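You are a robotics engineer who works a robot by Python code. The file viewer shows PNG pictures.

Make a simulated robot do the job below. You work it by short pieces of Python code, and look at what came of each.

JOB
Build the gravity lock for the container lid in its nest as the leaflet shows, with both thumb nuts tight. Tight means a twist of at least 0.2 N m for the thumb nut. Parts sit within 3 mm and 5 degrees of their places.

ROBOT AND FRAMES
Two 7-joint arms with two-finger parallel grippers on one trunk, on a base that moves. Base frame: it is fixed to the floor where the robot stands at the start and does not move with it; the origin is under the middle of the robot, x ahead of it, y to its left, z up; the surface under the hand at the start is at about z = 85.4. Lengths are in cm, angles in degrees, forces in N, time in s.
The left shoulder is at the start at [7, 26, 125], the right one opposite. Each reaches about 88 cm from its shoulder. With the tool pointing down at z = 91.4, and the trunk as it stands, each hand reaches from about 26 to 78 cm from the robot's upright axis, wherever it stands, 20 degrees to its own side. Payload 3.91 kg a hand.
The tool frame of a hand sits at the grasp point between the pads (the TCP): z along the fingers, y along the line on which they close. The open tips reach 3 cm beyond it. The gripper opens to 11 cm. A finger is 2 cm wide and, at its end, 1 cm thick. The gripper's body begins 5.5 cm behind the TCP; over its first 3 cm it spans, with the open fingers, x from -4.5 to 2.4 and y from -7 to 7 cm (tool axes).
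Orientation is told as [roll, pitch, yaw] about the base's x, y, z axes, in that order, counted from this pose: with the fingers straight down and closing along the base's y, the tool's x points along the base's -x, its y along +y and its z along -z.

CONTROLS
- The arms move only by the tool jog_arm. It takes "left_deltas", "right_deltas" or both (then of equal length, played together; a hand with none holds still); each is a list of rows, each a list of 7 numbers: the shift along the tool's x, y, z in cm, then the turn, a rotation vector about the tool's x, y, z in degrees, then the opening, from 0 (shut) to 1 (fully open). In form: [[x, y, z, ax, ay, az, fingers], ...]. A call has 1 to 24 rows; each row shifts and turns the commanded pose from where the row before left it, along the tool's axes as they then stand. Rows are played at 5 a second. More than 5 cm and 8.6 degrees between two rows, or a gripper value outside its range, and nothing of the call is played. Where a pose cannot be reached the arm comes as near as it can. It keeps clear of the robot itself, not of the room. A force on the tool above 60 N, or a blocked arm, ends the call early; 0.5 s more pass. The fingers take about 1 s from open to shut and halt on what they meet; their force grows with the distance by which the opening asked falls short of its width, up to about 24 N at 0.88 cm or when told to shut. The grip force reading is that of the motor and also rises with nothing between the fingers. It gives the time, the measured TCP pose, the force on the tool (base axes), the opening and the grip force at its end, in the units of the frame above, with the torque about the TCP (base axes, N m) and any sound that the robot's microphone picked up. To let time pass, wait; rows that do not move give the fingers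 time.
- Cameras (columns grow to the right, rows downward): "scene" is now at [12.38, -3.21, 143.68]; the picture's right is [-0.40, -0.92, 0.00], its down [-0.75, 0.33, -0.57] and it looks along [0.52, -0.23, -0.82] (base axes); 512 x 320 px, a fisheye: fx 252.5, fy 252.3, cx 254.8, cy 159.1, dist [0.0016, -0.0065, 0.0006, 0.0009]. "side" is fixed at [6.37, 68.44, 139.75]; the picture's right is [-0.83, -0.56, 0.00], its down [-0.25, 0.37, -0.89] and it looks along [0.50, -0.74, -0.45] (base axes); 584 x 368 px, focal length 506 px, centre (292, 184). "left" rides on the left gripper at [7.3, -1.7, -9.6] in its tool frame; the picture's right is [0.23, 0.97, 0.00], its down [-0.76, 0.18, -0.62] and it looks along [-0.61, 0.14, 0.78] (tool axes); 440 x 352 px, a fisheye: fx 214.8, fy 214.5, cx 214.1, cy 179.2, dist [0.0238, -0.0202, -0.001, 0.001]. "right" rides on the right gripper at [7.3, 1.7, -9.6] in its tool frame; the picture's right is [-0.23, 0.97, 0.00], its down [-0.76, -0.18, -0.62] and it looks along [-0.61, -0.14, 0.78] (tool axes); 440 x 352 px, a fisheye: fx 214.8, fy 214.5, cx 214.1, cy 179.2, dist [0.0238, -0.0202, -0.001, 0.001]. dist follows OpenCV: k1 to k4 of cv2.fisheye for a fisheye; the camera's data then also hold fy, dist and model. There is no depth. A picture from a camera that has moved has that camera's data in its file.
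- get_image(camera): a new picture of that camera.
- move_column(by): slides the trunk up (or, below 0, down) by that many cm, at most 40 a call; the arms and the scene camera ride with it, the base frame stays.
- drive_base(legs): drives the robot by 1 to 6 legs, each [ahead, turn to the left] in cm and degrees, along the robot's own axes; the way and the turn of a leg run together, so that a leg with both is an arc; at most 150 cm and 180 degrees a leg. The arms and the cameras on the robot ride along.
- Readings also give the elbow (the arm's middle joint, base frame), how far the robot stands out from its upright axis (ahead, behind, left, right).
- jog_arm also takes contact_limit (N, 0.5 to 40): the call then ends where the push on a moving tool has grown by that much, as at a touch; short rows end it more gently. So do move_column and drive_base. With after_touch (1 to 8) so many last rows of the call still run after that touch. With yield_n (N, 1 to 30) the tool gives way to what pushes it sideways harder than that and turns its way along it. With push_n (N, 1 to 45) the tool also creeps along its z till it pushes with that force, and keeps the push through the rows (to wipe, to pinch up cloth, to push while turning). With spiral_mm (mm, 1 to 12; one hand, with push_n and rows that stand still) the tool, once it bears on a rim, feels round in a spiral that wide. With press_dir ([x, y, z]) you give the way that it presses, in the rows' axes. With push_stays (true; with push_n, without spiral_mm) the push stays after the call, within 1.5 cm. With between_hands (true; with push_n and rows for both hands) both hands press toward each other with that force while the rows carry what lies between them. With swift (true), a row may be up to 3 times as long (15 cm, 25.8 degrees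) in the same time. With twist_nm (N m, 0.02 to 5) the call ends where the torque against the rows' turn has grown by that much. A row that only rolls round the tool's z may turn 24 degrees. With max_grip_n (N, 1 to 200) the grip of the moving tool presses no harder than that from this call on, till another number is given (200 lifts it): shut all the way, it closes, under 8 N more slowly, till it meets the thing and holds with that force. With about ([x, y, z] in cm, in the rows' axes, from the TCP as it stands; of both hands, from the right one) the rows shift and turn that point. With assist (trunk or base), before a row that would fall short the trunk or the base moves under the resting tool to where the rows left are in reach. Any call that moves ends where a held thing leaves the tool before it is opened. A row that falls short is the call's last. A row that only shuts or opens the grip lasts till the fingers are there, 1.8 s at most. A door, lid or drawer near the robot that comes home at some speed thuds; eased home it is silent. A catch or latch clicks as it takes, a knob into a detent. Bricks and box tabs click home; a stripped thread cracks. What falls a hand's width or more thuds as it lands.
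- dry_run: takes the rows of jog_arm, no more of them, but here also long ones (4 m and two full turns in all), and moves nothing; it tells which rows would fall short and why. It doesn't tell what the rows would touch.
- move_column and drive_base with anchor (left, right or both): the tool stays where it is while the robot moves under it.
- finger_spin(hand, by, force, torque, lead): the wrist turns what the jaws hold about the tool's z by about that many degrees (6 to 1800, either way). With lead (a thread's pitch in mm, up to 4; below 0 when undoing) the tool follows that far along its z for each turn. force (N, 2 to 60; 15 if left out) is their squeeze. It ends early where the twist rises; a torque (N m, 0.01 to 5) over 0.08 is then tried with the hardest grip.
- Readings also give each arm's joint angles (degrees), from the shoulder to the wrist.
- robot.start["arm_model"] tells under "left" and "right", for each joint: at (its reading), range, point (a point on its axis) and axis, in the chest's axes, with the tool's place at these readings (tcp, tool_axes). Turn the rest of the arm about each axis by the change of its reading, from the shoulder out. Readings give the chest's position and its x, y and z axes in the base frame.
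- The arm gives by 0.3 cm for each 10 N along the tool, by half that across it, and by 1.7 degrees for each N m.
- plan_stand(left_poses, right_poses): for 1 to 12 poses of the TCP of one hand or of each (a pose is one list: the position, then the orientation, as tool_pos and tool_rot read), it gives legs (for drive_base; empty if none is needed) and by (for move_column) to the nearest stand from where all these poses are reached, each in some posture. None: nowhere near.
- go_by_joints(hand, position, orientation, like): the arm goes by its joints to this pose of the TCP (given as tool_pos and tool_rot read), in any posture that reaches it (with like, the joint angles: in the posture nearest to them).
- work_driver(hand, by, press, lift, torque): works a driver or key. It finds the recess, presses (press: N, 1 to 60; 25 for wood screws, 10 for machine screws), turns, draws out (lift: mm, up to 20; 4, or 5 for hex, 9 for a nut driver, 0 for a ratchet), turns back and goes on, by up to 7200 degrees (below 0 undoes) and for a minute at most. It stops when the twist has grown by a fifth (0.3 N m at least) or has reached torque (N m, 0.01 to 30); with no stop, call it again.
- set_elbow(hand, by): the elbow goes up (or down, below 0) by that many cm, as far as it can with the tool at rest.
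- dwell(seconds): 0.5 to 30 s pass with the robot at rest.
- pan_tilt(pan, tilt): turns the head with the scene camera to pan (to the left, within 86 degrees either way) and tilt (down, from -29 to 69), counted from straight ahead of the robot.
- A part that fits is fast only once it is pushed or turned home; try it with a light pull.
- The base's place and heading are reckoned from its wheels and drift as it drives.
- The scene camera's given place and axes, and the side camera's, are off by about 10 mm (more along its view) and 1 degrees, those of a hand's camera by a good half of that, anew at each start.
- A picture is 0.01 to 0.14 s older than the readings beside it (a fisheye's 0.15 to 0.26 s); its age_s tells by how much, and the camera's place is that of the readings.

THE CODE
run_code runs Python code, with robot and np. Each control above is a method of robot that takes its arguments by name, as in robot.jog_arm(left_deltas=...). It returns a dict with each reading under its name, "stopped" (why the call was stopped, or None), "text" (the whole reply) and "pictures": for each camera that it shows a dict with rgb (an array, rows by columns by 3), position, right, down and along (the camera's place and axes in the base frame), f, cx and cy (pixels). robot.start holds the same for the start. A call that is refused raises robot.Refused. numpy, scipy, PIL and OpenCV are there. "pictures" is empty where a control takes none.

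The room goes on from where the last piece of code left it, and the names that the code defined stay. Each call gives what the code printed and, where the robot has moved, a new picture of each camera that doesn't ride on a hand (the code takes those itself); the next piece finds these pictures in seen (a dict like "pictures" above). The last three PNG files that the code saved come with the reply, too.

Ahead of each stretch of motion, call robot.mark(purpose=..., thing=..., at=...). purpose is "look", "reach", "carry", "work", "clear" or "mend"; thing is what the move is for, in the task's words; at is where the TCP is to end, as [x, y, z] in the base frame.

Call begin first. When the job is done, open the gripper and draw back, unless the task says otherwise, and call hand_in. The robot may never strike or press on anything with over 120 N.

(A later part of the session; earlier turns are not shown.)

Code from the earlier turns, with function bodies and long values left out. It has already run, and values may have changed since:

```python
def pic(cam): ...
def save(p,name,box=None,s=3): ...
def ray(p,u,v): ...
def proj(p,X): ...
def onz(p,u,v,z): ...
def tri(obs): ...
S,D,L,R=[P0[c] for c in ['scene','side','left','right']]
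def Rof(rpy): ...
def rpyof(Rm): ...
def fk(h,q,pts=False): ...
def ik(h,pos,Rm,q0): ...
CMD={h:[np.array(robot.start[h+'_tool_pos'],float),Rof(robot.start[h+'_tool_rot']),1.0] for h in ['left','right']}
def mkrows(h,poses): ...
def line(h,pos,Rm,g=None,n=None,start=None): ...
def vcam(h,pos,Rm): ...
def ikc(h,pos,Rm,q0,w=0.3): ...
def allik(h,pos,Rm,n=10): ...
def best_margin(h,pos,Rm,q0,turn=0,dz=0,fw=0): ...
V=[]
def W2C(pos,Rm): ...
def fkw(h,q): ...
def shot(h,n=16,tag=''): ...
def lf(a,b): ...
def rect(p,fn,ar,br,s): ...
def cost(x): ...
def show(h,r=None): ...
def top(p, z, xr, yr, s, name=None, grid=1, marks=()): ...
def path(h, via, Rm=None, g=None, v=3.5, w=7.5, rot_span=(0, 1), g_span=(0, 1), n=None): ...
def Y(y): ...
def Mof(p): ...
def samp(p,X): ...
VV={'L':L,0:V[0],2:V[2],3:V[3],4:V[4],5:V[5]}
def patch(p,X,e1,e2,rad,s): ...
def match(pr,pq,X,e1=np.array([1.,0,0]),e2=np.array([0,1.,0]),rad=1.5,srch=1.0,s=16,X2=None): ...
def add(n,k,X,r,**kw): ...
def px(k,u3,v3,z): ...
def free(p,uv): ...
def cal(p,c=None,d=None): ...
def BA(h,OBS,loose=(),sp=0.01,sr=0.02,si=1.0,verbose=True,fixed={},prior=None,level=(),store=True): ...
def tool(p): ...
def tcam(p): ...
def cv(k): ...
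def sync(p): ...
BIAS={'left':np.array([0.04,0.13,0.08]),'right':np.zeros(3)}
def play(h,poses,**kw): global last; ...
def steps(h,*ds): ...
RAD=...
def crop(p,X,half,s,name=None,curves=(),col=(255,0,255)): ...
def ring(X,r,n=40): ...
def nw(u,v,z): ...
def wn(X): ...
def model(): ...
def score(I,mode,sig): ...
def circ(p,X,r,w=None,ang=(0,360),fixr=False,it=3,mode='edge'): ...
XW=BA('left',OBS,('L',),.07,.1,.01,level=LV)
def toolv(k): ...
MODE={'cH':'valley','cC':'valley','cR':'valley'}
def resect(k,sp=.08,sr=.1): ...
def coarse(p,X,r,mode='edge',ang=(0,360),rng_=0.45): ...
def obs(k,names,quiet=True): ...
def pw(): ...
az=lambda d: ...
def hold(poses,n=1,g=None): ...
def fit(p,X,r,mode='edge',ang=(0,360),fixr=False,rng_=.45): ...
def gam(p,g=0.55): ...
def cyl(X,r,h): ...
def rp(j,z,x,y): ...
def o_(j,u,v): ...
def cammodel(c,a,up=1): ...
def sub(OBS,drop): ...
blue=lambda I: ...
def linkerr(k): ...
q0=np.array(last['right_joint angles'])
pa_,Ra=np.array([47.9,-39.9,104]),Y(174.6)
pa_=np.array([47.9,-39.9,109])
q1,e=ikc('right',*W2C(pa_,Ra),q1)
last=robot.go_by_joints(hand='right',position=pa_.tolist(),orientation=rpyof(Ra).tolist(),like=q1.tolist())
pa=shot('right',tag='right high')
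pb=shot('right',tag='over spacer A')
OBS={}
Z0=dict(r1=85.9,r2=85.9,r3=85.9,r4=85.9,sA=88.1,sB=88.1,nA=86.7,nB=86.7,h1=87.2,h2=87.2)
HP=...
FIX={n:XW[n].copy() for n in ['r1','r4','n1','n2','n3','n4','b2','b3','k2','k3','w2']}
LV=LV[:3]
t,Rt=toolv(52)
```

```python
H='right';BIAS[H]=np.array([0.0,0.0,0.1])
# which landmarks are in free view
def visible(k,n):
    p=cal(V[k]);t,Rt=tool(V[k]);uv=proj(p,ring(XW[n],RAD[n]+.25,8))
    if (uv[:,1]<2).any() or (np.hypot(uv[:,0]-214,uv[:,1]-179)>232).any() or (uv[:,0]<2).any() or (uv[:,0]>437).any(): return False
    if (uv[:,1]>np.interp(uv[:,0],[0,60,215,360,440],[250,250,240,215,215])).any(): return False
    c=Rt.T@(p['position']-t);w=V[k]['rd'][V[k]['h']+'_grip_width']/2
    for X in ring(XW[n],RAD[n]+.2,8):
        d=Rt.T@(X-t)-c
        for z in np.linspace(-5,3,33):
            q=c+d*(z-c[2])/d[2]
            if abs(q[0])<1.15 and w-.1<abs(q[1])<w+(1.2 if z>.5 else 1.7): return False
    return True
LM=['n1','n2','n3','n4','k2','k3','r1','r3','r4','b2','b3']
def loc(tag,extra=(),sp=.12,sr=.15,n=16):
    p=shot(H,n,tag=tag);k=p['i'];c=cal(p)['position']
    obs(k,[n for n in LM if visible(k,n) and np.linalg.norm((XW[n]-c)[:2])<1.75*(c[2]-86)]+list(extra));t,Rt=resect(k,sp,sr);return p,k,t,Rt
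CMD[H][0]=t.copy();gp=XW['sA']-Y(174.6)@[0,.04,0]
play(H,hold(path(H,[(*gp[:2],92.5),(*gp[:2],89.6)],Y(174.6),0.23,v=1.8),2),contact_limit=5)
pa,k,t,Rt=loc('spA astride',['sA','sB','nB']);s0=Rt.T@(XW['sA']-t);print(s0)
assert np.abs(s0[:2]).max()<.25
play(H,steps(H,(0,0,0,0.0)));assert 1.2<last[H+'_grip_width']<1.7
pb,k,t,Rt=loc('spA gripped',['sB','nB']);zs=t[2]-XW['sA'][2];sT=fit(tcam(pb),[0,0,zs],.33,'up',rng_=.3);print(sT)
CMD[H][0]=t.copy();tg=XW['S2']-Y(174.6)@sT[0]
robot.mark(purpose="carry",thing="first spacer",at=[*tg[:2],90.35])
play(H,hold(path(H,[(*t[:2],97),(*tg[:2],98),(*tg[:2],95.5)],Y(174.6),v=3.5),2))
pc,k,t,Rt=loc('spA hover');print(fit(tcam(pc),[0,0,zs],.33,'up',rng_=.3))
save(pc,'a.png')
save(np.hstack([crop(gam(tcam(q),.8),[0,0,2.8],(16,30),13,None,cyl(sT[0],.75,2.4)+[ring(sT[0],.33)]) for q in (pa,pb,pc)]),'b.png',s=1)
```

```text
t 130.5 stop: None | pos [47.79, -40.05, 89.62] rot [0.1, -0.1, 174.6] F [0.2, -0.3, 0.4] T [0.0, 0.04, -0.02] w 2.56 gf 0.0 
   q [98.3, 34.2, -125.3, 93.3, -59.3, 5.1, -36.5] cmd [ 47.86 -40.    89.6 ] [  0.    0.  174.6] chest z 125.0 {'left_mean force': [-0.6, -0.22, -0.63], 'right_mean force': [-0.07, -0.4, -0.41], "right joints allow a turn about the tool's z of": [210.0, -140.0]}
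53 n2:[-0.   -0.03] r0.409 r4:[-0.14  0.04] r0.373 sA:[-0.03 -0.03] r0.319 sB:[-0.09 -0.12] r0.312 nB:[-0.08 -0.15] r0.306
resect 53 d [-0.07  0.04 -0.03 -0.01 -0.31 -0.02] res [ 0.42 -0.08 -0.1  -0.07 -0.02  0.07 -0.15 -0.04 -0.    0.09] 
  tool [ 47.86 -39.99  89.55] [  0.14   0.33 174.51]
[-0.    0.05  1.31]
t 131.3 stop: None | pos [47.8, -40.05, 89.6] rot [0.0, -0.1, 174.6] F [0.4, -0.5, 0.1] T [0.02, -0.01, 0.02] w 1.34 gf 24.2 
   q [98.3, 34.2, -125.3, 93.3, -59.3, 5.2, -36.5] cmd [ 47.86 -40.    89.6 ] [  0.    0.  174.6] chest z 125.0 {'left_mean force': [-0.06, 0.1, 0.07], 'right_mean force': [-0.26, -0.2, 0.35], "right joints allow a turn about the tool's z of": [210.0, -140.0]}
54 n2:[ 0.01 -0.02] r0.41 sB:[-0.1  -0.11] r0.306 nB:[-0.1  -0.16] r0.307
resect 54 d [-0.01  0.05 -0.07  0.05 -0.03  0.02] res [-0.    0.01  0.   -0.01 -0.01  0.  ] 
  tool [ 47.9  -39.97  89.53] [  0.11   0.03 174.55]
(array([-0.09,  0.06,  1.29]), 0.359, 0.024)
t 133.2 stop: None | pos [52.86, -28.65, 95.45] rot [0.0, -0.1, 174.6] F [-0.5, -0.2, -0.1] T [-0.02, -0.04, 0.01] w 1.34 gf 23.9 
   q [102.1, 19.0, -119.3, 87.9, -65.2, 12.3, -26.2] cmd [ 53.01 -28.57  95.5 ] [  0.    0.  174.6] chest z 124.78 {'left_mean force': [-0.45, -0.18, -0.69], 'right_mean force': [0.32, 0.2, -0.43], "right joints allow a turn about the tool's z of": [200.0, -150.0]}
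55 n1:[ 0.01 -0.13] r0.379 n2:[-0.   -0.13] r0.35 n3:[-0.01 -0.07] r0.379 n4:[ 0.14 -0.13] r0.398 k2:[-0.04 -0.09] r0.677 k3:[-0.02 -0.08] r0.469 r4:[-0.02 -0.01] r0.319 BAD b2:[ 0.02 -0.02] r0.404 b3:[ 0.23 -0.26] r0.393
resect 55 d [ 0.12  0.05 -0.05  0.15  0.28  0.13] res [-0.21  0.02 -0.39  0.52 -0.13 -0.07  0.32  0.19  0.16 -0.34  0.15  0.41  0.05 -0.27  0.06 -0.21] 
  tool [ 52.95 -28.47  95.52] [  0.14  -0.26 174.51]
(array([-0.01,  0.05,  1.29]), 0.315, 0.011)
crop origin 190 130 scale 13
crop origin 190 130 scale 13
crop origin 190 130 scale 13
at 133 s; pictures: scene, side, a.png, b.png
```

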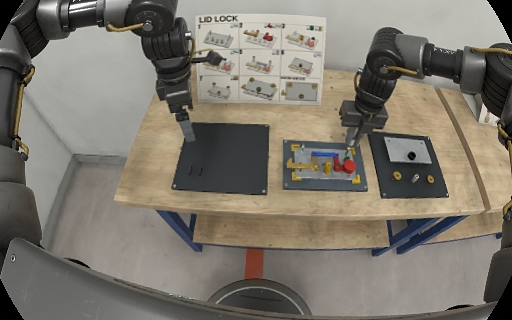

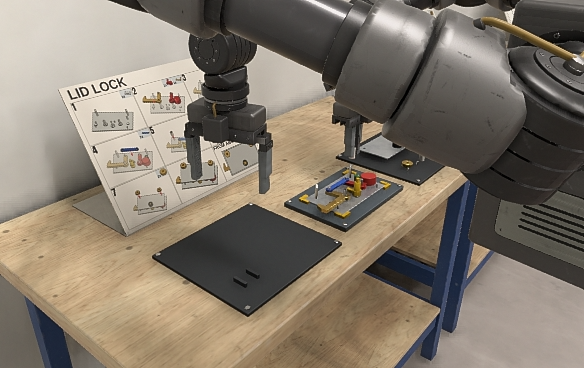

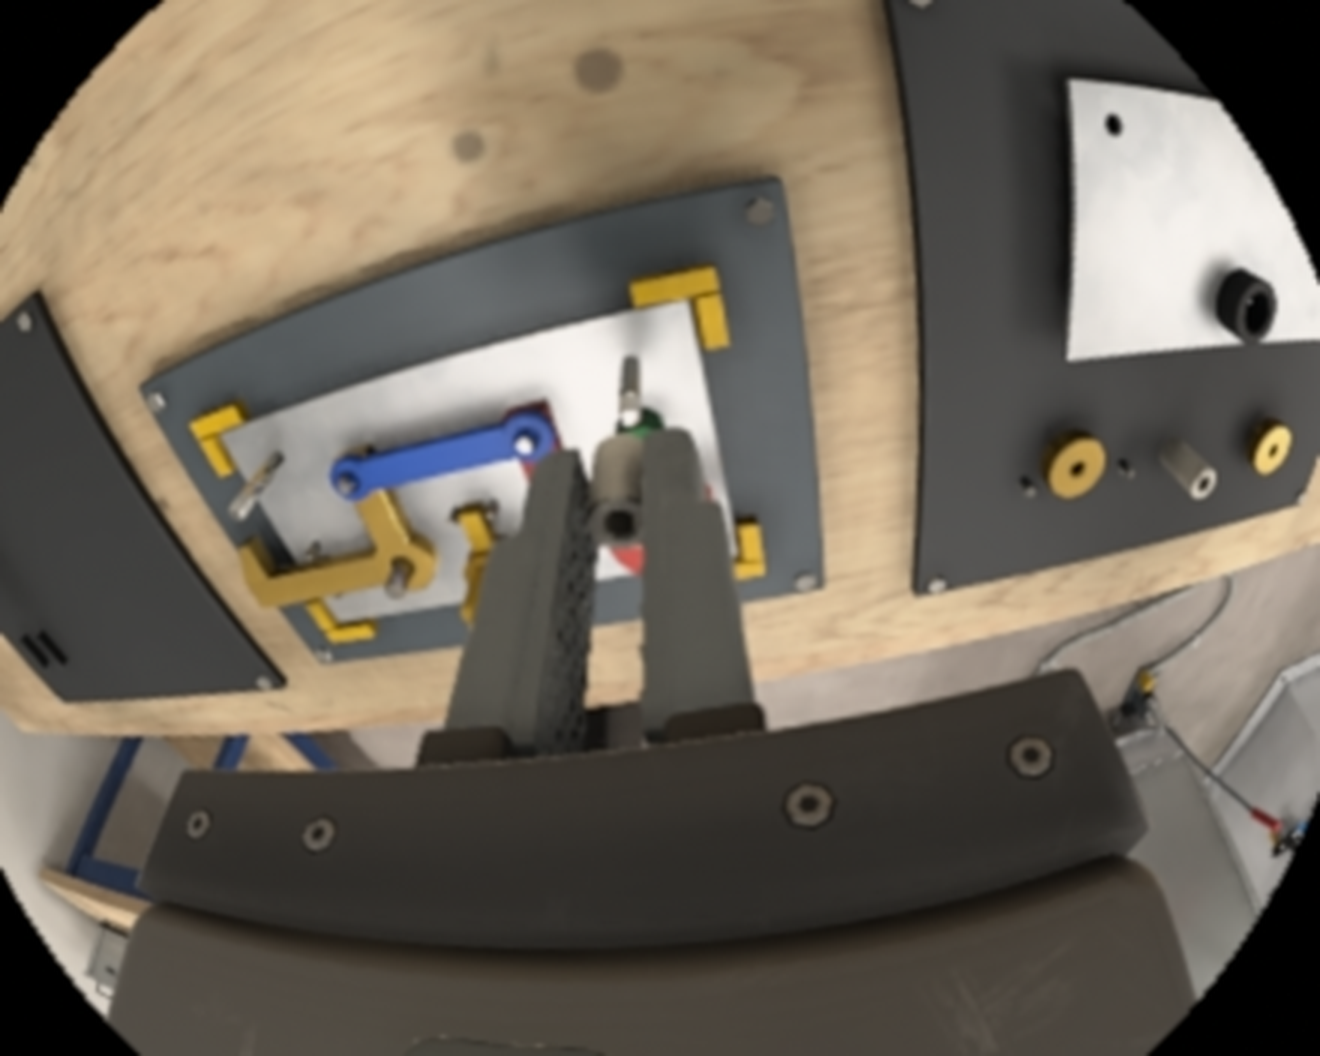

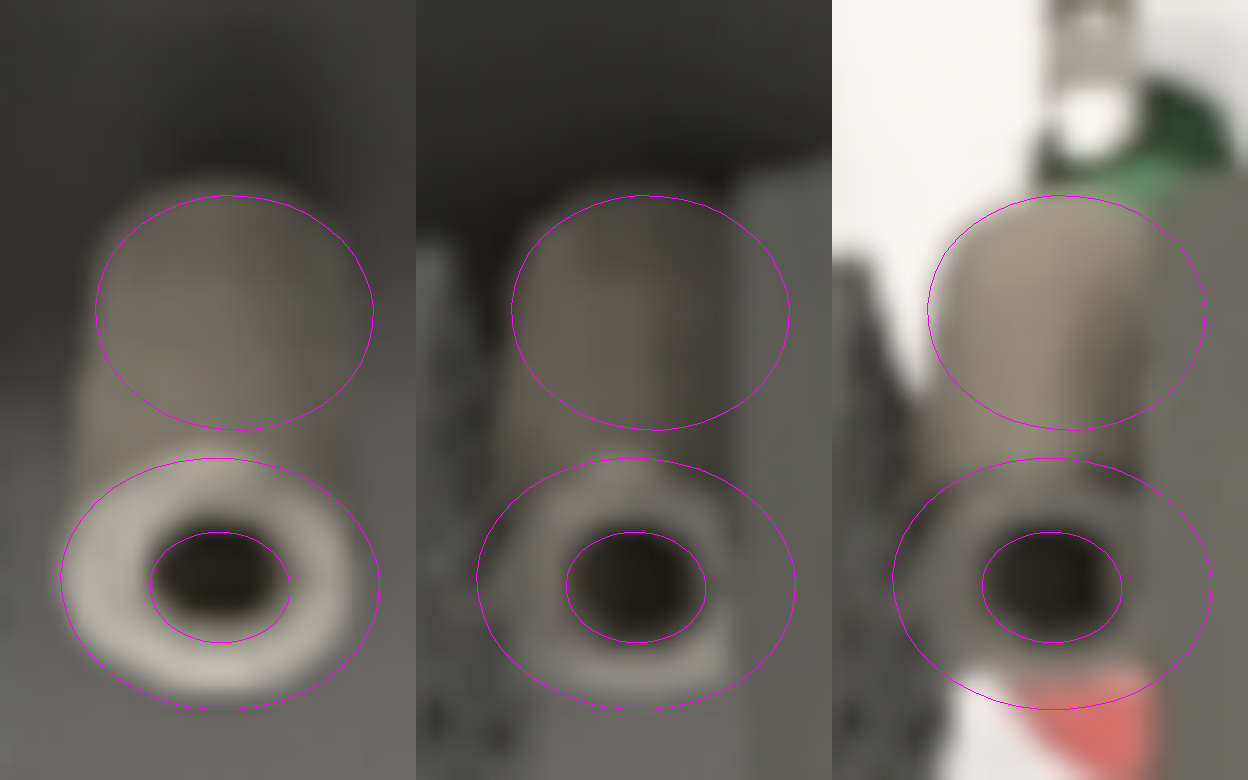

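```python
obs(55,['nA','nB','sB','h1']);obs(52,[('w2',(60,250))]);obs(51,[('w2',(160,330))])
XW.update(BA('right',sub(OBS,(54,)),('R',),.1,.15,.01,fixed=FIX,level=LV));print({n:XW[n].round(2).tolist() for n in Z0 if n in XW})
t53,R53=toolv(53);s0=R53.T@(XW['sA']-t53);print(s0,fit(tcam(V[53]),s0,.33,'up'),fit(tcam(V[55]),s0,.33,'up'))
sBt=fit(tcam(V[55]),s0,.33,'up')[0]+[0,0,2.4]
t,Rt=toolv(55);e=XW['S2']-(t+Rt@sBt);print(e)
i1=crop(cv(55),XW['S2'],(16,30),13,None,cyl(XW['S2']-[0,0,3.35],.27,3.35))
play(H,steps(H,(e[0]*.6,e[1]*.6,-.6),(e[0]*.4,e[1]*.4,-.8),(0,0,e[2]+.25+1.4),(0,0,0),(0,0,0)))
pa,k,t,Rt=loc('spA low');e=XW['S2']-(t+Rt@sBt);print(e)
i2=crop(cv(k),XW['S2'],(16,30),13,None,cyl(XW['S2']-[0,0,3.35],.27,3.35)+[ring(t+Rt@sBt,.7)]);save(np.hstack([i1,i2]),'a.png',s=1)
```

```text
55 nA:[-0.03 -0.03] r0.284 nB:[-0.08 -0.07] r0.316 sB:[-0.06 -0.08] r0.286 h1:[-0.03 -0.01] r0.314
52 w2:[ 0.03 -0.46] r1.8
51 w2:[ 0.47 -0.61] r1.8
cost 146.8 cal [0.405, 0.628, 0.516, 0.236, -0.381, -0.289, 0.001, -0.0, -0.0, -0.0] sd [0.07, 0.05, 0.05, 0.08, 0.11, 0.08, 0.01, 0.01, 0.01, 0.01]
50 15 med px 0.13 max 1.29 r3 [ 0.12  0.1  -0.04  0.05 -0.09  0.04]
51 17 med px 0.04 max 3.94 w2 [ 0.    0.01 -0.02  0.02  0.02 -0.1 ]
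52 10 med px 0.09 max 2.28 w2 [ 0.18 -0.    0.03  0.04  0.02  0.02]
53 5 med px 0.03 max 0.36 r4 [-0.08  0.03 -0.03 -0.05 -0.31 -0.01]
55 12 med px 0.11 max 0.56 b3 [ 0.05  0.04 -0.01  0.06  0.1   0.08]
R 16 med px 0.1 max 0.53 n2 [-0.    0.    0.07 -0.01  0.08 -0.11]
{'r1': [61.75, -39.88, 85.9], 'r3': [37.3, -62.05, 85.87], 'r4': [39.57, -37.83, 85.91], 'sA': [47.86, -40.04, 88.23], 'sB': [43.28, -49.79, 88.2], 'nA': [44.79, -43.63, 86.92], 'nB': [42.58, -56.14, 86.9], 'h1': [57.43, -45.06, 87.15], 'h2': [56.2, -58.28, 87.09]}
[0.   0.02 1.31] (array([0.  , 0.02, 1.31]), 0.318, 0.005) (array([-0.02,  0.01,  1.31]), 0.315, 0.011)
[ 0.03 -0.11 -1.92]
crop origin 193 109 scale 13
t 134.3 stop: None | pos [53.06, -28.8, 94.08] rot [0.0, -0.1, 174.6] F [0.0, 0.5, 0.2] T [-0.01, 0.0, -0.01] w 1.34 gf 24.0 
   q [100.5, 18.8, -119.8, 86.7, -64.3, 11.4, -27.0] cmd [ 53.05 -28.68  93.83] [  0.    0.  174.6] chest z 124.77 {'left_mean force': [0.12, 0.03, -0.16], 'right_mean force': [0.46, 0.47, -0.45], "right joints allow a turn about the tool's z of": [200.0, -150.0]}
56 n1:[-0.05 -0.1 ] r0.407 n2:[-0.04 -0.29] r0.376 n3:[-0.17 -0.21] r0.341 n4:[-0.4  -0.35] r0.395 k2:[-0.03 -0.21] r0.679 k3:[-0.03 -0.18] r0.47 r4:[-0.25 -0.33] r0.358
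resect 56 d [-0.02  0.22 -0.13  0.01 -0.14 -0.12] res [ 0.03 -0.14  0.04  0.27 -0.41  0.25  0.55  0.09 -2.2  -0.5   0.02 -0.14  0.17 -0.01] 
  tool [ 52.99 -28.66  93.95] [  0.24   0.09 174.35]
[-0.06  0.07 -0.33]
crop origin 191 121 scale 13
at 134 s; pictures: scene, side, a.png
```

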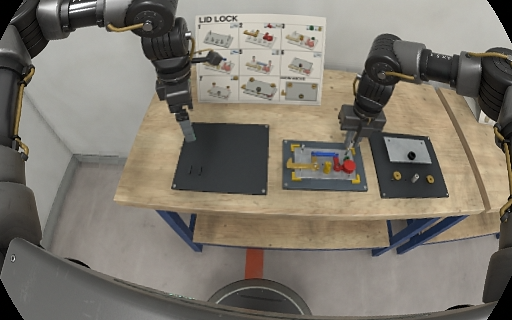

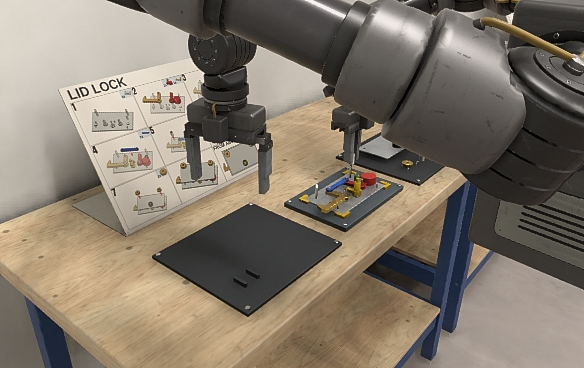

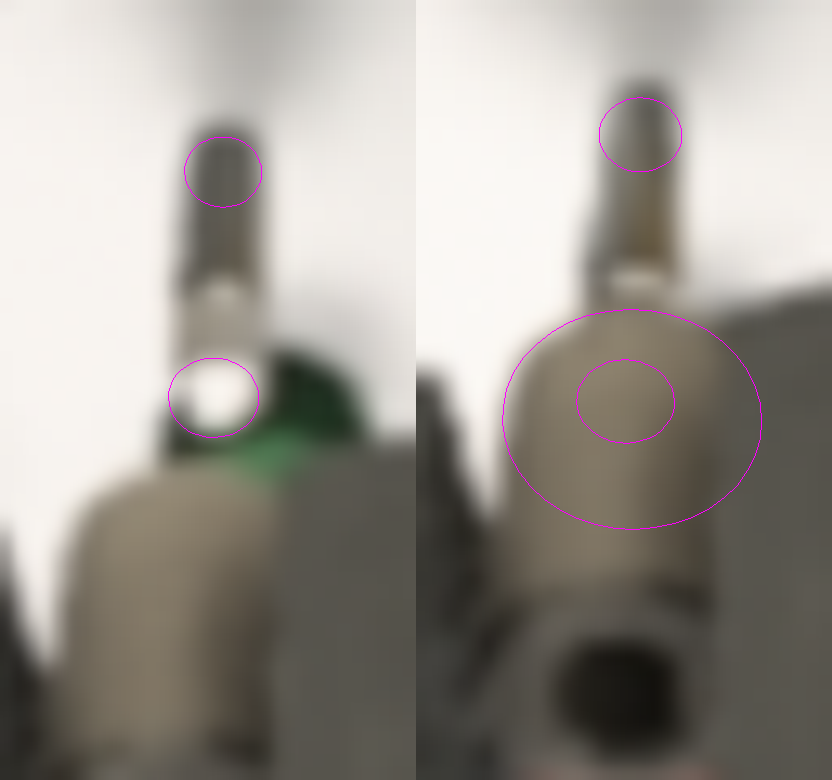

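```python
OBS.pop('w2');OBS['n4'].pop(56)
t,Rt=resect(56,.12,.15);e=XW['S2']-(t+Rt@sBt);CMD[H][0]=t.copy();dz=(t+Rt@sBt)[2]-86.55
play(H,steps(H,(e[0],e[1],-.15),(0,0,-.12),(0,0,-.12),(0,0,-.12),(0,0,-.15),*[(0,0,-(dz-.9)/7)]*7,*[(0,0,-.09)]*4),contact_limit=7)
pa,k,t,Rt=loc('spA seated');print(t+Rt@sBt);save(pa,'a.png')
```

```text
resect 56 d [ 0.    0.2  -0.14  0.09 -0.06 -0.06] res [-0.15 -0.08 -0.    0.03 -0.45  0.31  0.36  0.08  0.02 -0.21  0.12 -0.1 ] 
  tool [ 53.   -28.68  93.94] [  0.16   0.01 174.41]
t 137.7 stop: None | pos [53.13, -28.59, 90.5] rot [0.0, 0.0, 174.6] F [-0.7, -0.6, 2.6] T [0.01, 0.0, 0.0] w 1.34 gf 24.4 
   q [97.0, 17.7, -121.9, 84.4, -61.0, 9.4, -27.6] cmd [ 52.94 -28.6   90.14] [  0.    0.  174.6] chest z 124.79 {"right joints allow a turn about the tool's z of": [210.0, -150.0]}
57 n1:[ 0.14 -0.06] r0.404 n2:[ 0.21 -0.14] r0.405 k2:[ 0.15 -0.11] r0.682 k3:[ 0.15 -0.12] r0.457
resect 57 d [-0.18  0.17  0.03 -0.18 -0.02 -0.11] res [ 0.13  0.06 -0.15  0.35  0.05 -0.3   0.   -0.09] 
  tool [ 53.   -28.54  90.31] [  0.36  -0.04 174.36]
[ 52.98 -28.58  86.6 ]
at 138 s; pictures: scene, side, a.png
```

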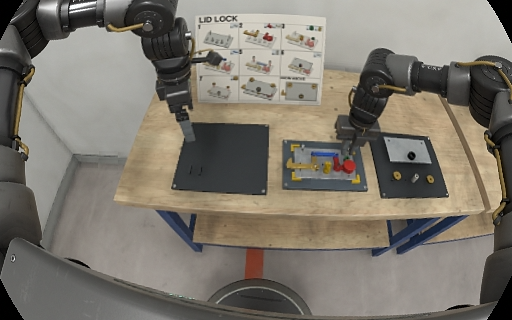

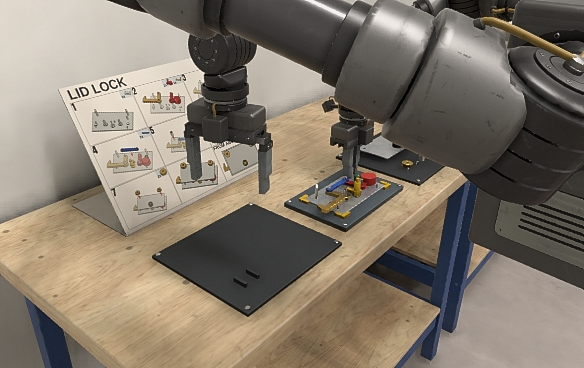

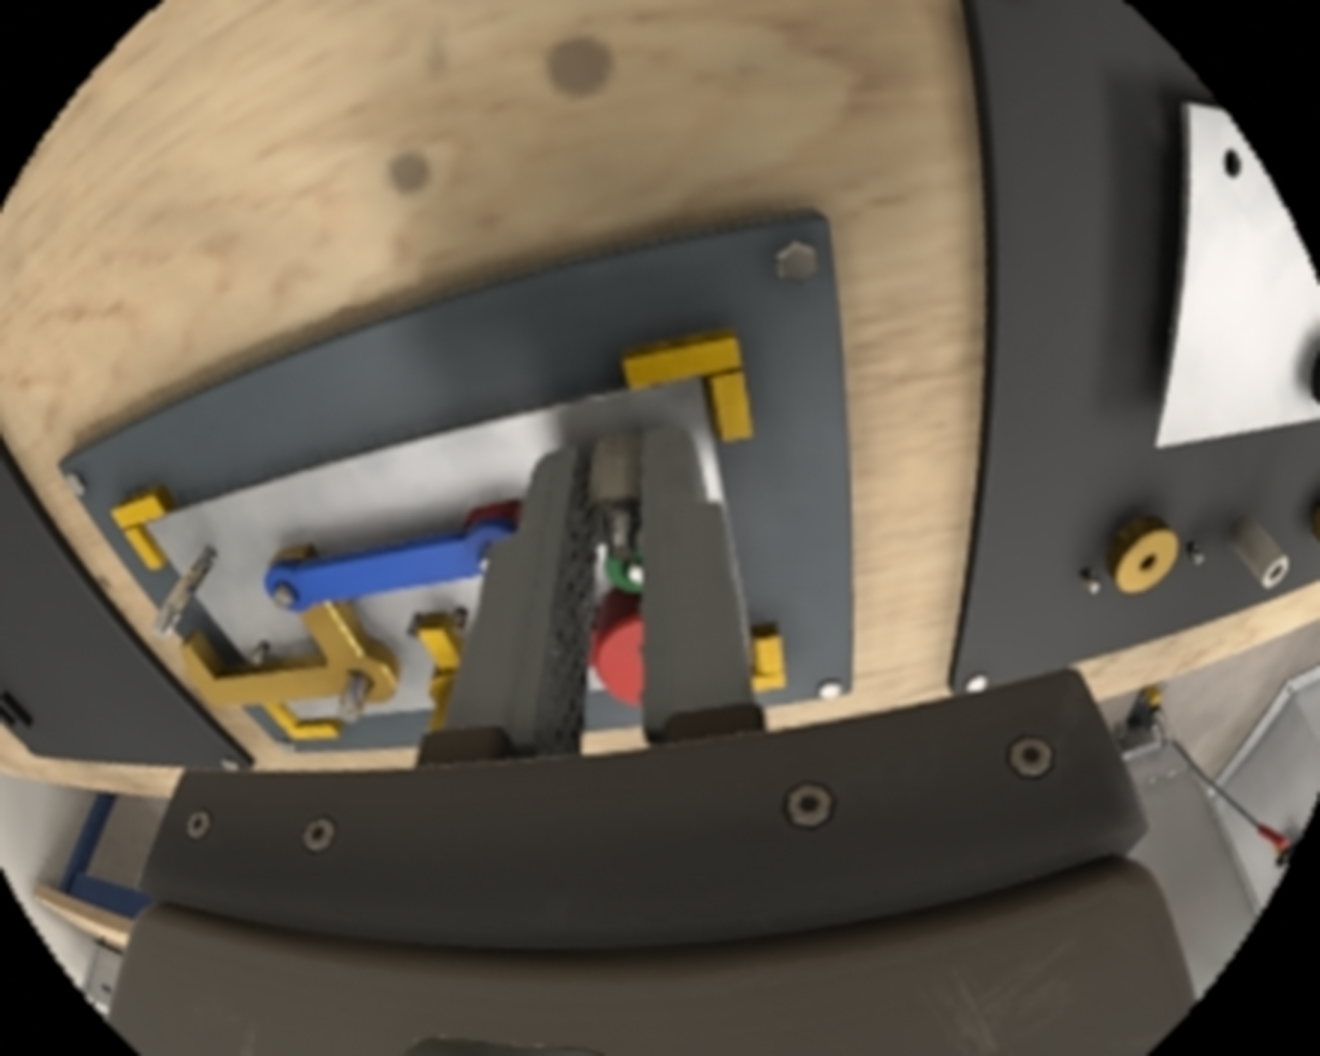

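```python
CMD[H][0]=t-[0,0,.15]
robot.mark(purpose="clear",thing="first spacer",at=[53,-28.55,94.5])
play(H,steps(H,(0,0,.12,.135),(0,0,0,.18),(0,0,0.1,.19),(0,0,1.2,.2),(0,0,2.6,.22)))
gp=XW['sB']-Y(174.6)@[0,.02,0]
robot.mark(purpose="reach",thing="second spacer",at=[*gp[:2],89.6])
play(H,hold(path(H,[(52,-31,97),(*gp[:2],97.5),(*gp[:2],93)],Y(174.6),0.27,v=3.8),2))
pa,k,t,Rt=loc('over spB',['sB','nB','nA']);CMD[H][0]=t.copy();save(pa,'a.png')
assert np.linalg.norm((t-gp)[:2])<.5
play(H,hold(path(H,[(*gp[:2],91.8),(*gp[:2],89.55)],Y(174.6),0.23,v=1.8),2),contact_limit=5)
pa,k,t,Rt=loc('spB astride',['sB','nB']);s0=Rt.T@(XW['sB']-t);print(s0)
assert np.abs(s0[:2]).max()<.25
play(H,steps(H,(0,0,0,0.0)));assert 1.2<last[H+'_grip_width']<1.7
CMD[H][0]=t.copy();tg=XW['S1']-Y(174.6)@[s0[0],.02,0]
robot.mark(purpose="carry",thing="second spacer",at=[*tg[:2],90.3])
play(H,hold(path(H,[(*t[:2],98),(*tg[:2],99),(*tg[:2],95.5)],Y(174.6),v=4),2))
pc,k,t,Rt=loc('spB hover');sT=fit(tcam(pc),s0,.33,'up',rng_=.3);print(sT)
save(pc,'b.png')
save(np.hstack([crop(gam(tcam(q),.8),[0,0,2.8],(16,30),13,None,cyl(sT[0],.7,2.4)+[ring(sT[0],.33)]) for q in (pa,pc)]+[crop(cv(k),XW['S1'],(16,30),13,None,cyl(XW['S1']-[0,0,3.35],.27,3.35))]),'c.png',s=1)
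```

```text
t 139.4 stop: None | pos [53.08, -28.57, 94.48] rot [0.1, 0.0, 174.6] F [-0.5, 0.1, 0.2] T [-0.01, -0.02, 0.04] w 2.41 gf 0.0 
   q [101.0, 18.7, -120.2, 87.1, -64.0, 11.6, -26.5] cmd [ 53.   -28.54  94.18] [  0.    0.  174.6] chest z 124.78 {"right joints allow a turn about the tool's z of": [200.0, -150.0]}
t 141.8 stop: None | pos [43.26, -49.96, 93.17] rot [0.0, 0.0, 174.6] F [0.2, -0.3, -0.6] T [0.0, -0.01, -0.04] w 2.99 gf 0.0 
   q [103.2, 49.5, -123.9, 96.6, -65.5, 5.8, -49.1] cmd [ 43.29 -49.77  93.  ] [  0.    0.  174.6] chest z 124.79 {'left_mean force': [0.16, 0.09, 0.06], 'right_mean force': [0.72, -0.08, 0.09], "right joints allow a turn about the tool's z of": [220.0, -130.0]}
58 n2:[-0.12 -0.04] r0.427 n3:[ 0.04 -0.  ] r0.436 r3:[-0.15 -0.02] r0.372 r4:[-0.1   0.06] r0.371 sB:[-0.07  0.09] r0.327 nB:[-0.09  0.07] r0.345 nA:[-0.08  0.1 ] r0.337
resect 58 d [ 0.   -0.16 -0.03  0.28 -0.21 -0.05] res [-0.17  0.06 -0.19 -0.16 -0.13 -0.05  0.36  0.6  -0.    0.04  0.05 -0.17  0.1  -0.03] 
  tool [ 43.27 -50.06  93.02] [ -0.2    0.22 174.4 ]
t 143.8 stop: None | pos [43.26, -49.63, 89.58] rot [0.0, 0.0, 174.6] F [0.1, 0.2, 0.6] T [0.01, 0.02, 0.01] w 2.73 gf 0.2 
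   q [98.5, 48.5, -124.0, 94.7, -62.1, 3.4, -49.5] cmd [ 43.29 -49.77  89.55] [  0.    0.  174.6] chest z 124.79 {'left_mean force': [-0.18, 0.26, 0.08], 'right_mean force': [0.36, -0.1, -0.49], "right joints allow a turn about the tool's z of": [230.0, -130.0]}
59 n3:[-0.11  0.36] r0.419 r3:[-0.28 -0.09] r0.379 r4:[-0.31  0.41] r0.52 BAD sB:[-0.16  0.18] r0.348 nB:[-0.13  0.1 ] r0.315
resect 59 d [-0.01 -0.16 -0.18  0.15 -0.11 -0.01] res [-0.25 -0.11  0.04  0.09 -0.15 -0.21  0.51  0.24] 
  tool [ 43.27 -49.65  89.48] [ -0.04   0.12 174.45]
[0.03 0.14 1.29]
t 144.6 stop: None | pos [43.27, -49.63, 89.58] rot [0.0, 0.0, 174.6] F [-0.3, -1.4, -0.5] T [0.01, -0.02, -0.02] w 1.24 gf 24.1 
   q [98.5, 48.4, -124.0, 94.6, -62.1, 3.4, -49.5] cmd [ 43.29 -49.77  89.55] [  0.    0.  174.6] chest z 124.79 {'left_mean force': [0.23, -0.32, 0.11], 'right_mean force': [0.16, 0.29, 0.16], "right joints allow a turn about the tool's z of": [230.0, -130.0]}
t 147.5 stop: None | pos [54.03, -15.48, 95.69] rot [0.0, 0.0, 174.5] F [0.1, 0.6, -0.3] T [0.01, 0.04, -0.02] w 1.24 gf 24.0 
   q [98.3, 3.4, -111.9, 79.5, -70.4, 11.9, -18.2] cmd [ 54.12 -15.46  95.5 ] [  0.    0.  174.6] chest z 125.0 {'left_mean force': [-0.3, 0.33, 0.08], 'right_mean force': [0.05, 0.23, -0.24], "right joints allow a turn about the tool's z of": [190.0, -170.0]}
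60 n1:[-0.06 -0.22] r0.372 n2:[-0.1  -0.34] r0.378 n3:[-0.2  -0.38] r0.471 BAD k3:[-0.08 -0.27] r0.467 r4:[ 0.01 -0.27] r0.343 b2:[-0.05 -0.27] r0.404
resect 60 d [ 0.1   0.22 -0.04  0.13  0.1   0.03] res [-0.06  0.64  0.28 -0.07 -0.2  -0.12 -0.1   0.15  0.06 -0.19] 
  tool [ 54.05 -15.43  95.56] [  0.05  -0.1  174.4 ]
(array([0.02, 0.03, 1.29]), 0.323, 0.012)
crop origin 190 130 scale 13
crop origin 190 130 scale 13
crop origin 192 108 scale 13
at 148 s; pictures: scene, side, a.png, b.png, c.png
```

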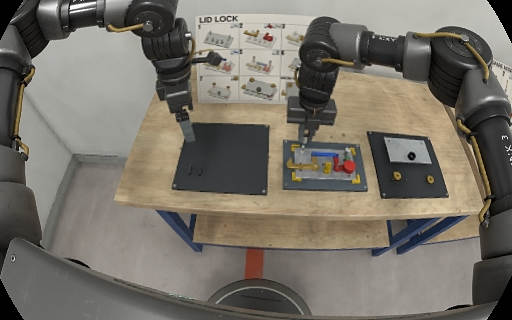

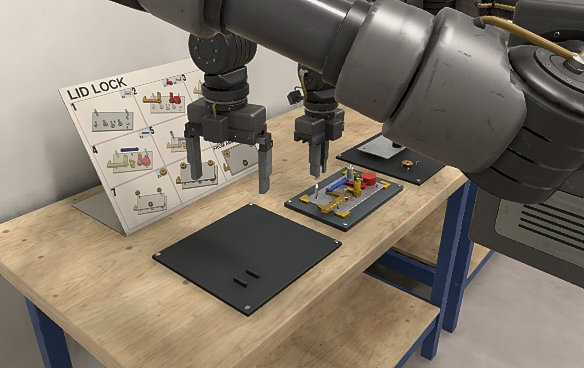

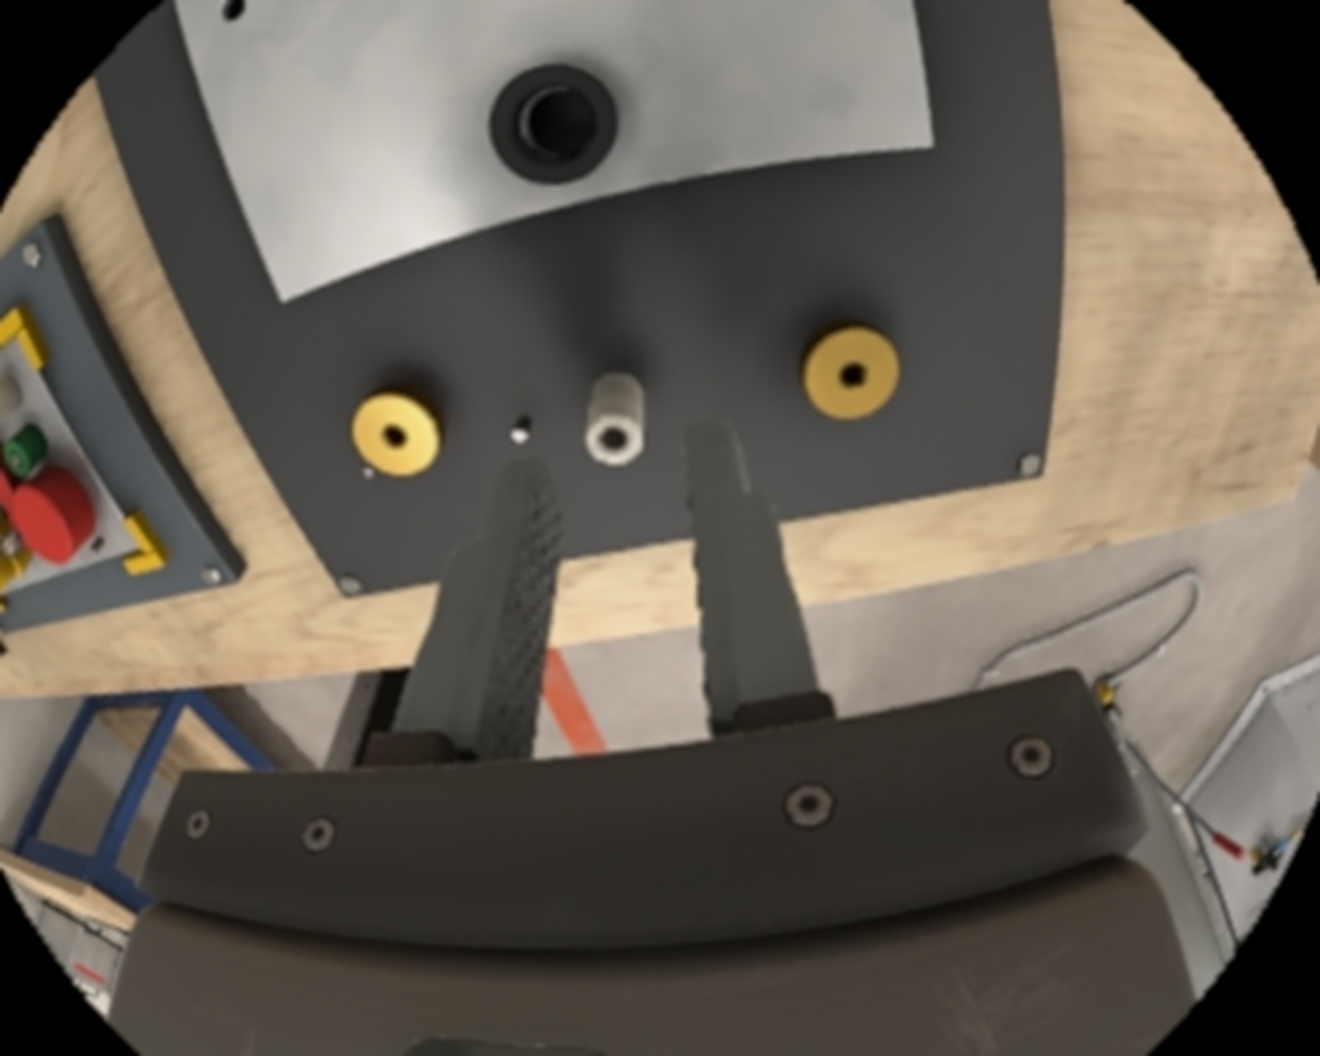

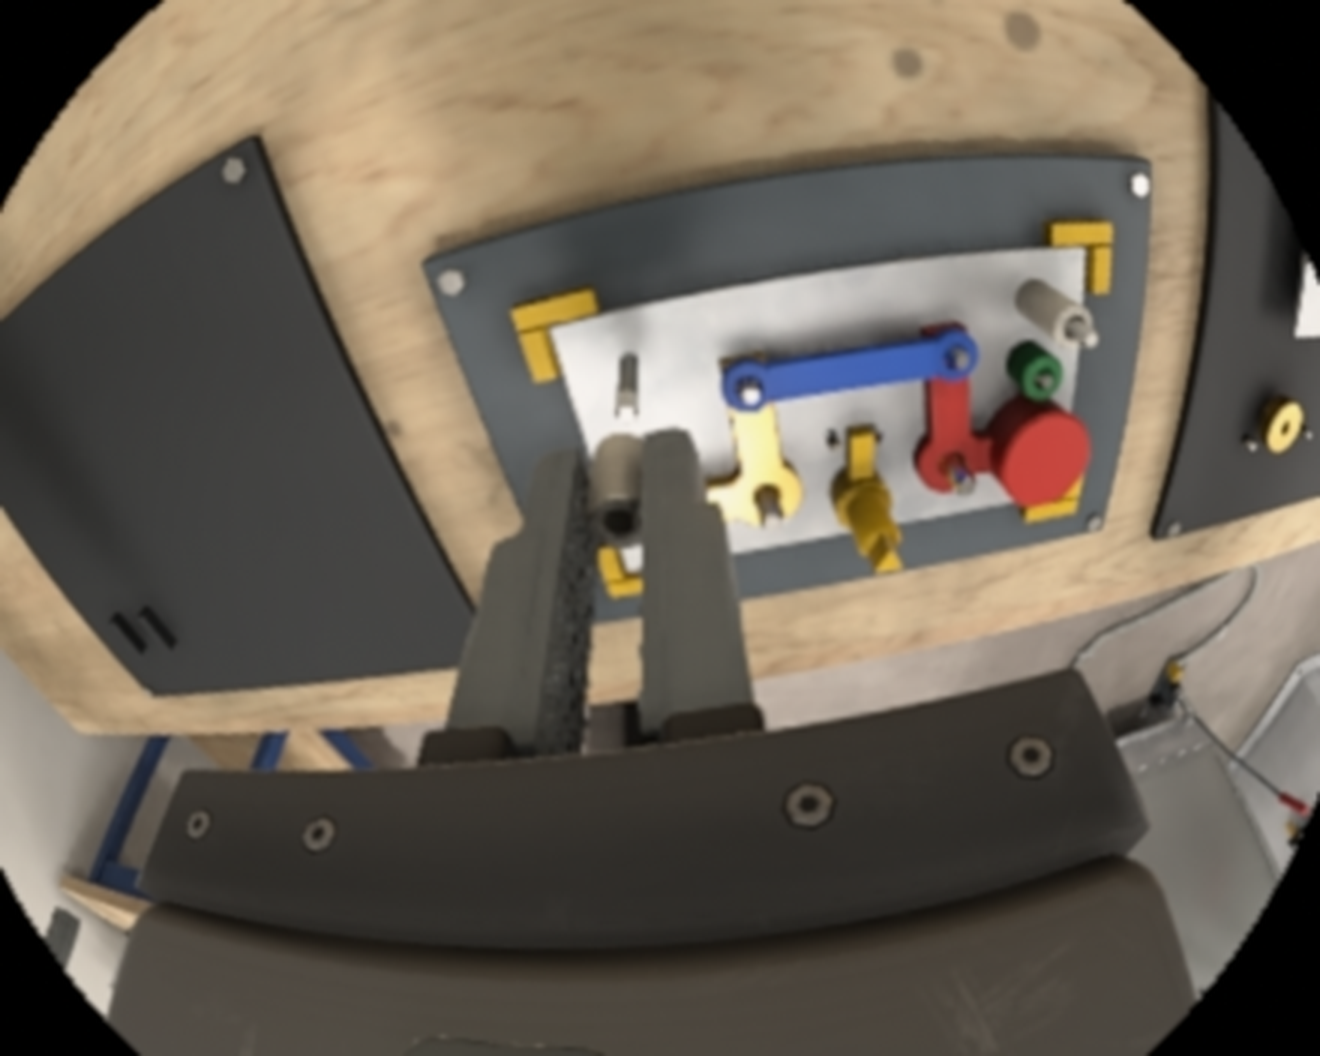

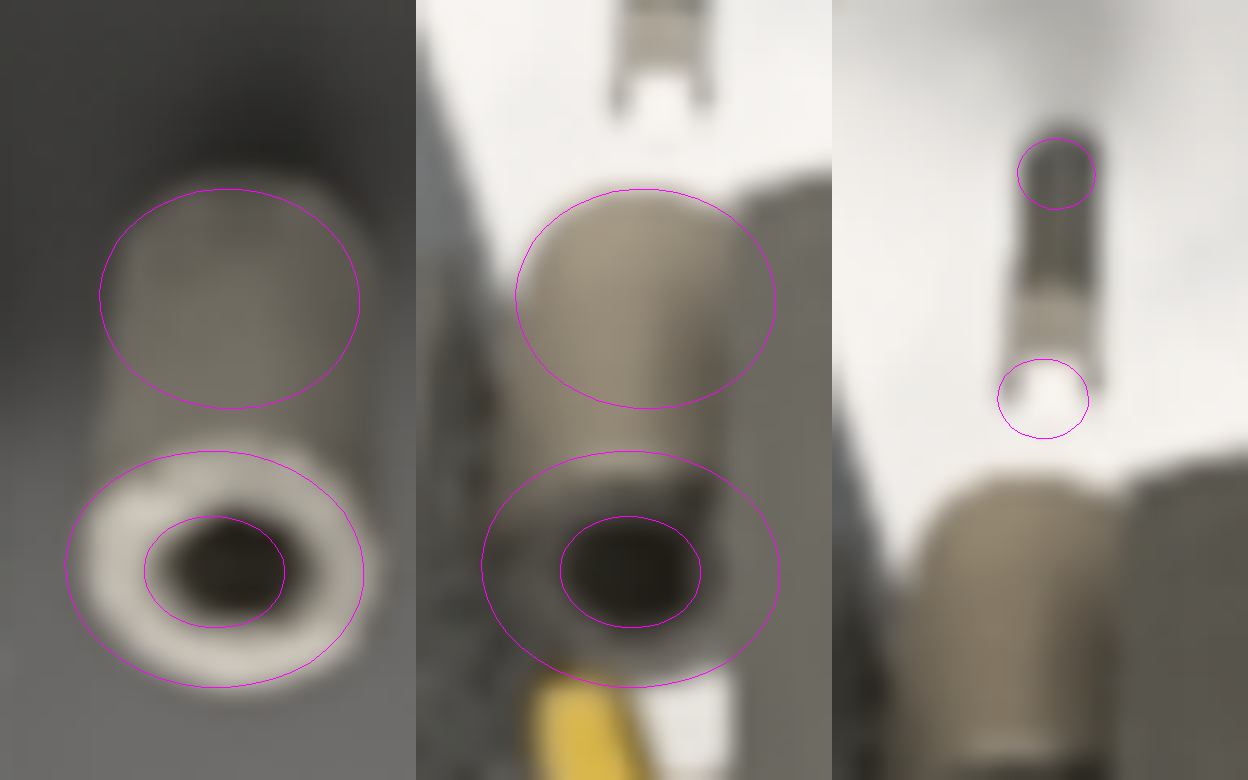

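```python
XW['S1']=np.array([54.17,-15.52,89.9]);sBt=sT[0]+[0,0,2.4];e=XW['S1']-(t+Rt@sBt);print(e)
play(H,steps(H,(e[0]*.6,e[1]*.6,-.6),(e[0]*.4,e[1]*.4,-.8),(0,0,e[2]+.2+1.4),(0,0,0),(0,0,0)))
pa,k,t,Rt=loc('spB low');e=XW['S1']-(t+Rt@sBt);print(e)
crop(cv(k),XW['S1'],(16,30),13,'a.png',cyl(XW['S1']-[0,0,3.35],.27,3.35)+[ring(t+Rt@sBt,.7)])
assert np.hypot(*e[:2])<.2
CMD[H][0]=t.copy();dz=(t+Rt@sBt)[2]-86.55
play(H,steps(H,(e[0],e[1],-.1),(0,0,-.12),(0,0,-.12),(0,0,-.12),(0,0,-.2),*[(0,0,-(dz-.9)/7)]*7,*[(0,0,-.09)]*4),contact_limit=7)
pa,k,t,Rt=loc('spB seated');print(t+Rt@sBt);save(pa,'b.png')
top(cv(58),87.12,(46,60),(-61,-41),66,'c.png',1)
```

```text
[ 0.12 -0.06 -1.97]
t 148.6 stop: None | pos [54.17, -15.49, 93.81] rot [0.0, 0.0, 174.6] F [-0.3, 0.2, 0.8] T [0.01, -0.02, 0.03] w 1.24 gf 24.0 
   q [96.4, 2.8, -112.9, 77.9, -69.3, 10.9, -19.1] cmd [ 54.24 -15.52  93.73] [  0.    0.  174.6] chest z 124.82 {'left_mean force': [-0.01, 0.1, 0.41], 'right_mean force': [0.37, -0.23, -0.16], "right joints allow a turn about the tool's z of": [190.0, -170.0]}
61 n1:[ 0.22 -0.08] r0.383 n2:[ 0.18 -0.39] r0.377 n3:[ 0.07 -0.33] r0.332 k2:[ 0.23 -0.29] r0.678 k3:[ 0.23 -0.26] r0.468 r4:[-0.07 -0.36] r0.465 b2:[ 0.28 -0.07] r0.411
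resect 61 d [-0.23  0.12 -0.17  0.15  0.03  0.03] res [ 0.22 -0.23  0.21 -0.07 -0.25  0.1  -0.15  0.42 -0.11  0.04  0.15 -0.07 -0.09 -0.04] 
  tool [ 54.18 -15.39  93.66] [  0.05   0.05 174.46]
[-0.02 -0.1  -0.07]
crop origin 193 122 scale 13
t 152.2 stop: None | pos [54.3, -15.64, 90.47] rot [0.0, -0.1, 174.6] F [-2.1, -0.1, 2.8] T [-0.05, 0.05, 0.02] w 1.24 gf 24.2 
   q [93.2, 2.0, -115.7, 75.3, -66.0, 9.4, -20.3] cmd [ 54.15 -15.49  90.12] [  0.    0.  174.6] chest z 125.08 {"right joints allow a turn about the tool's z of": [200.0, -170.0]}
62 n1:[0.09 0.1 ] r0.394 n2:[ 0.06 -0.41] r0.386 k3:[ 0.15 -0.17] r0.473 b2:[0.18 0.22] r0.423
resect 62 d [-0.15 -0.02 -0.27  0.16  0.04 -0.12] res [-0.02  0.18 -0.13 -0.01  0.04 -0.13  0.07 -0.05] 
  tool [ 54.17 -15.55  90.28] [ -0.08  -0.05 174.41]
[ 54.19 -15.57  86.59]
at 152 s; pictures: scene, side, a.png, b.png, c.png
```

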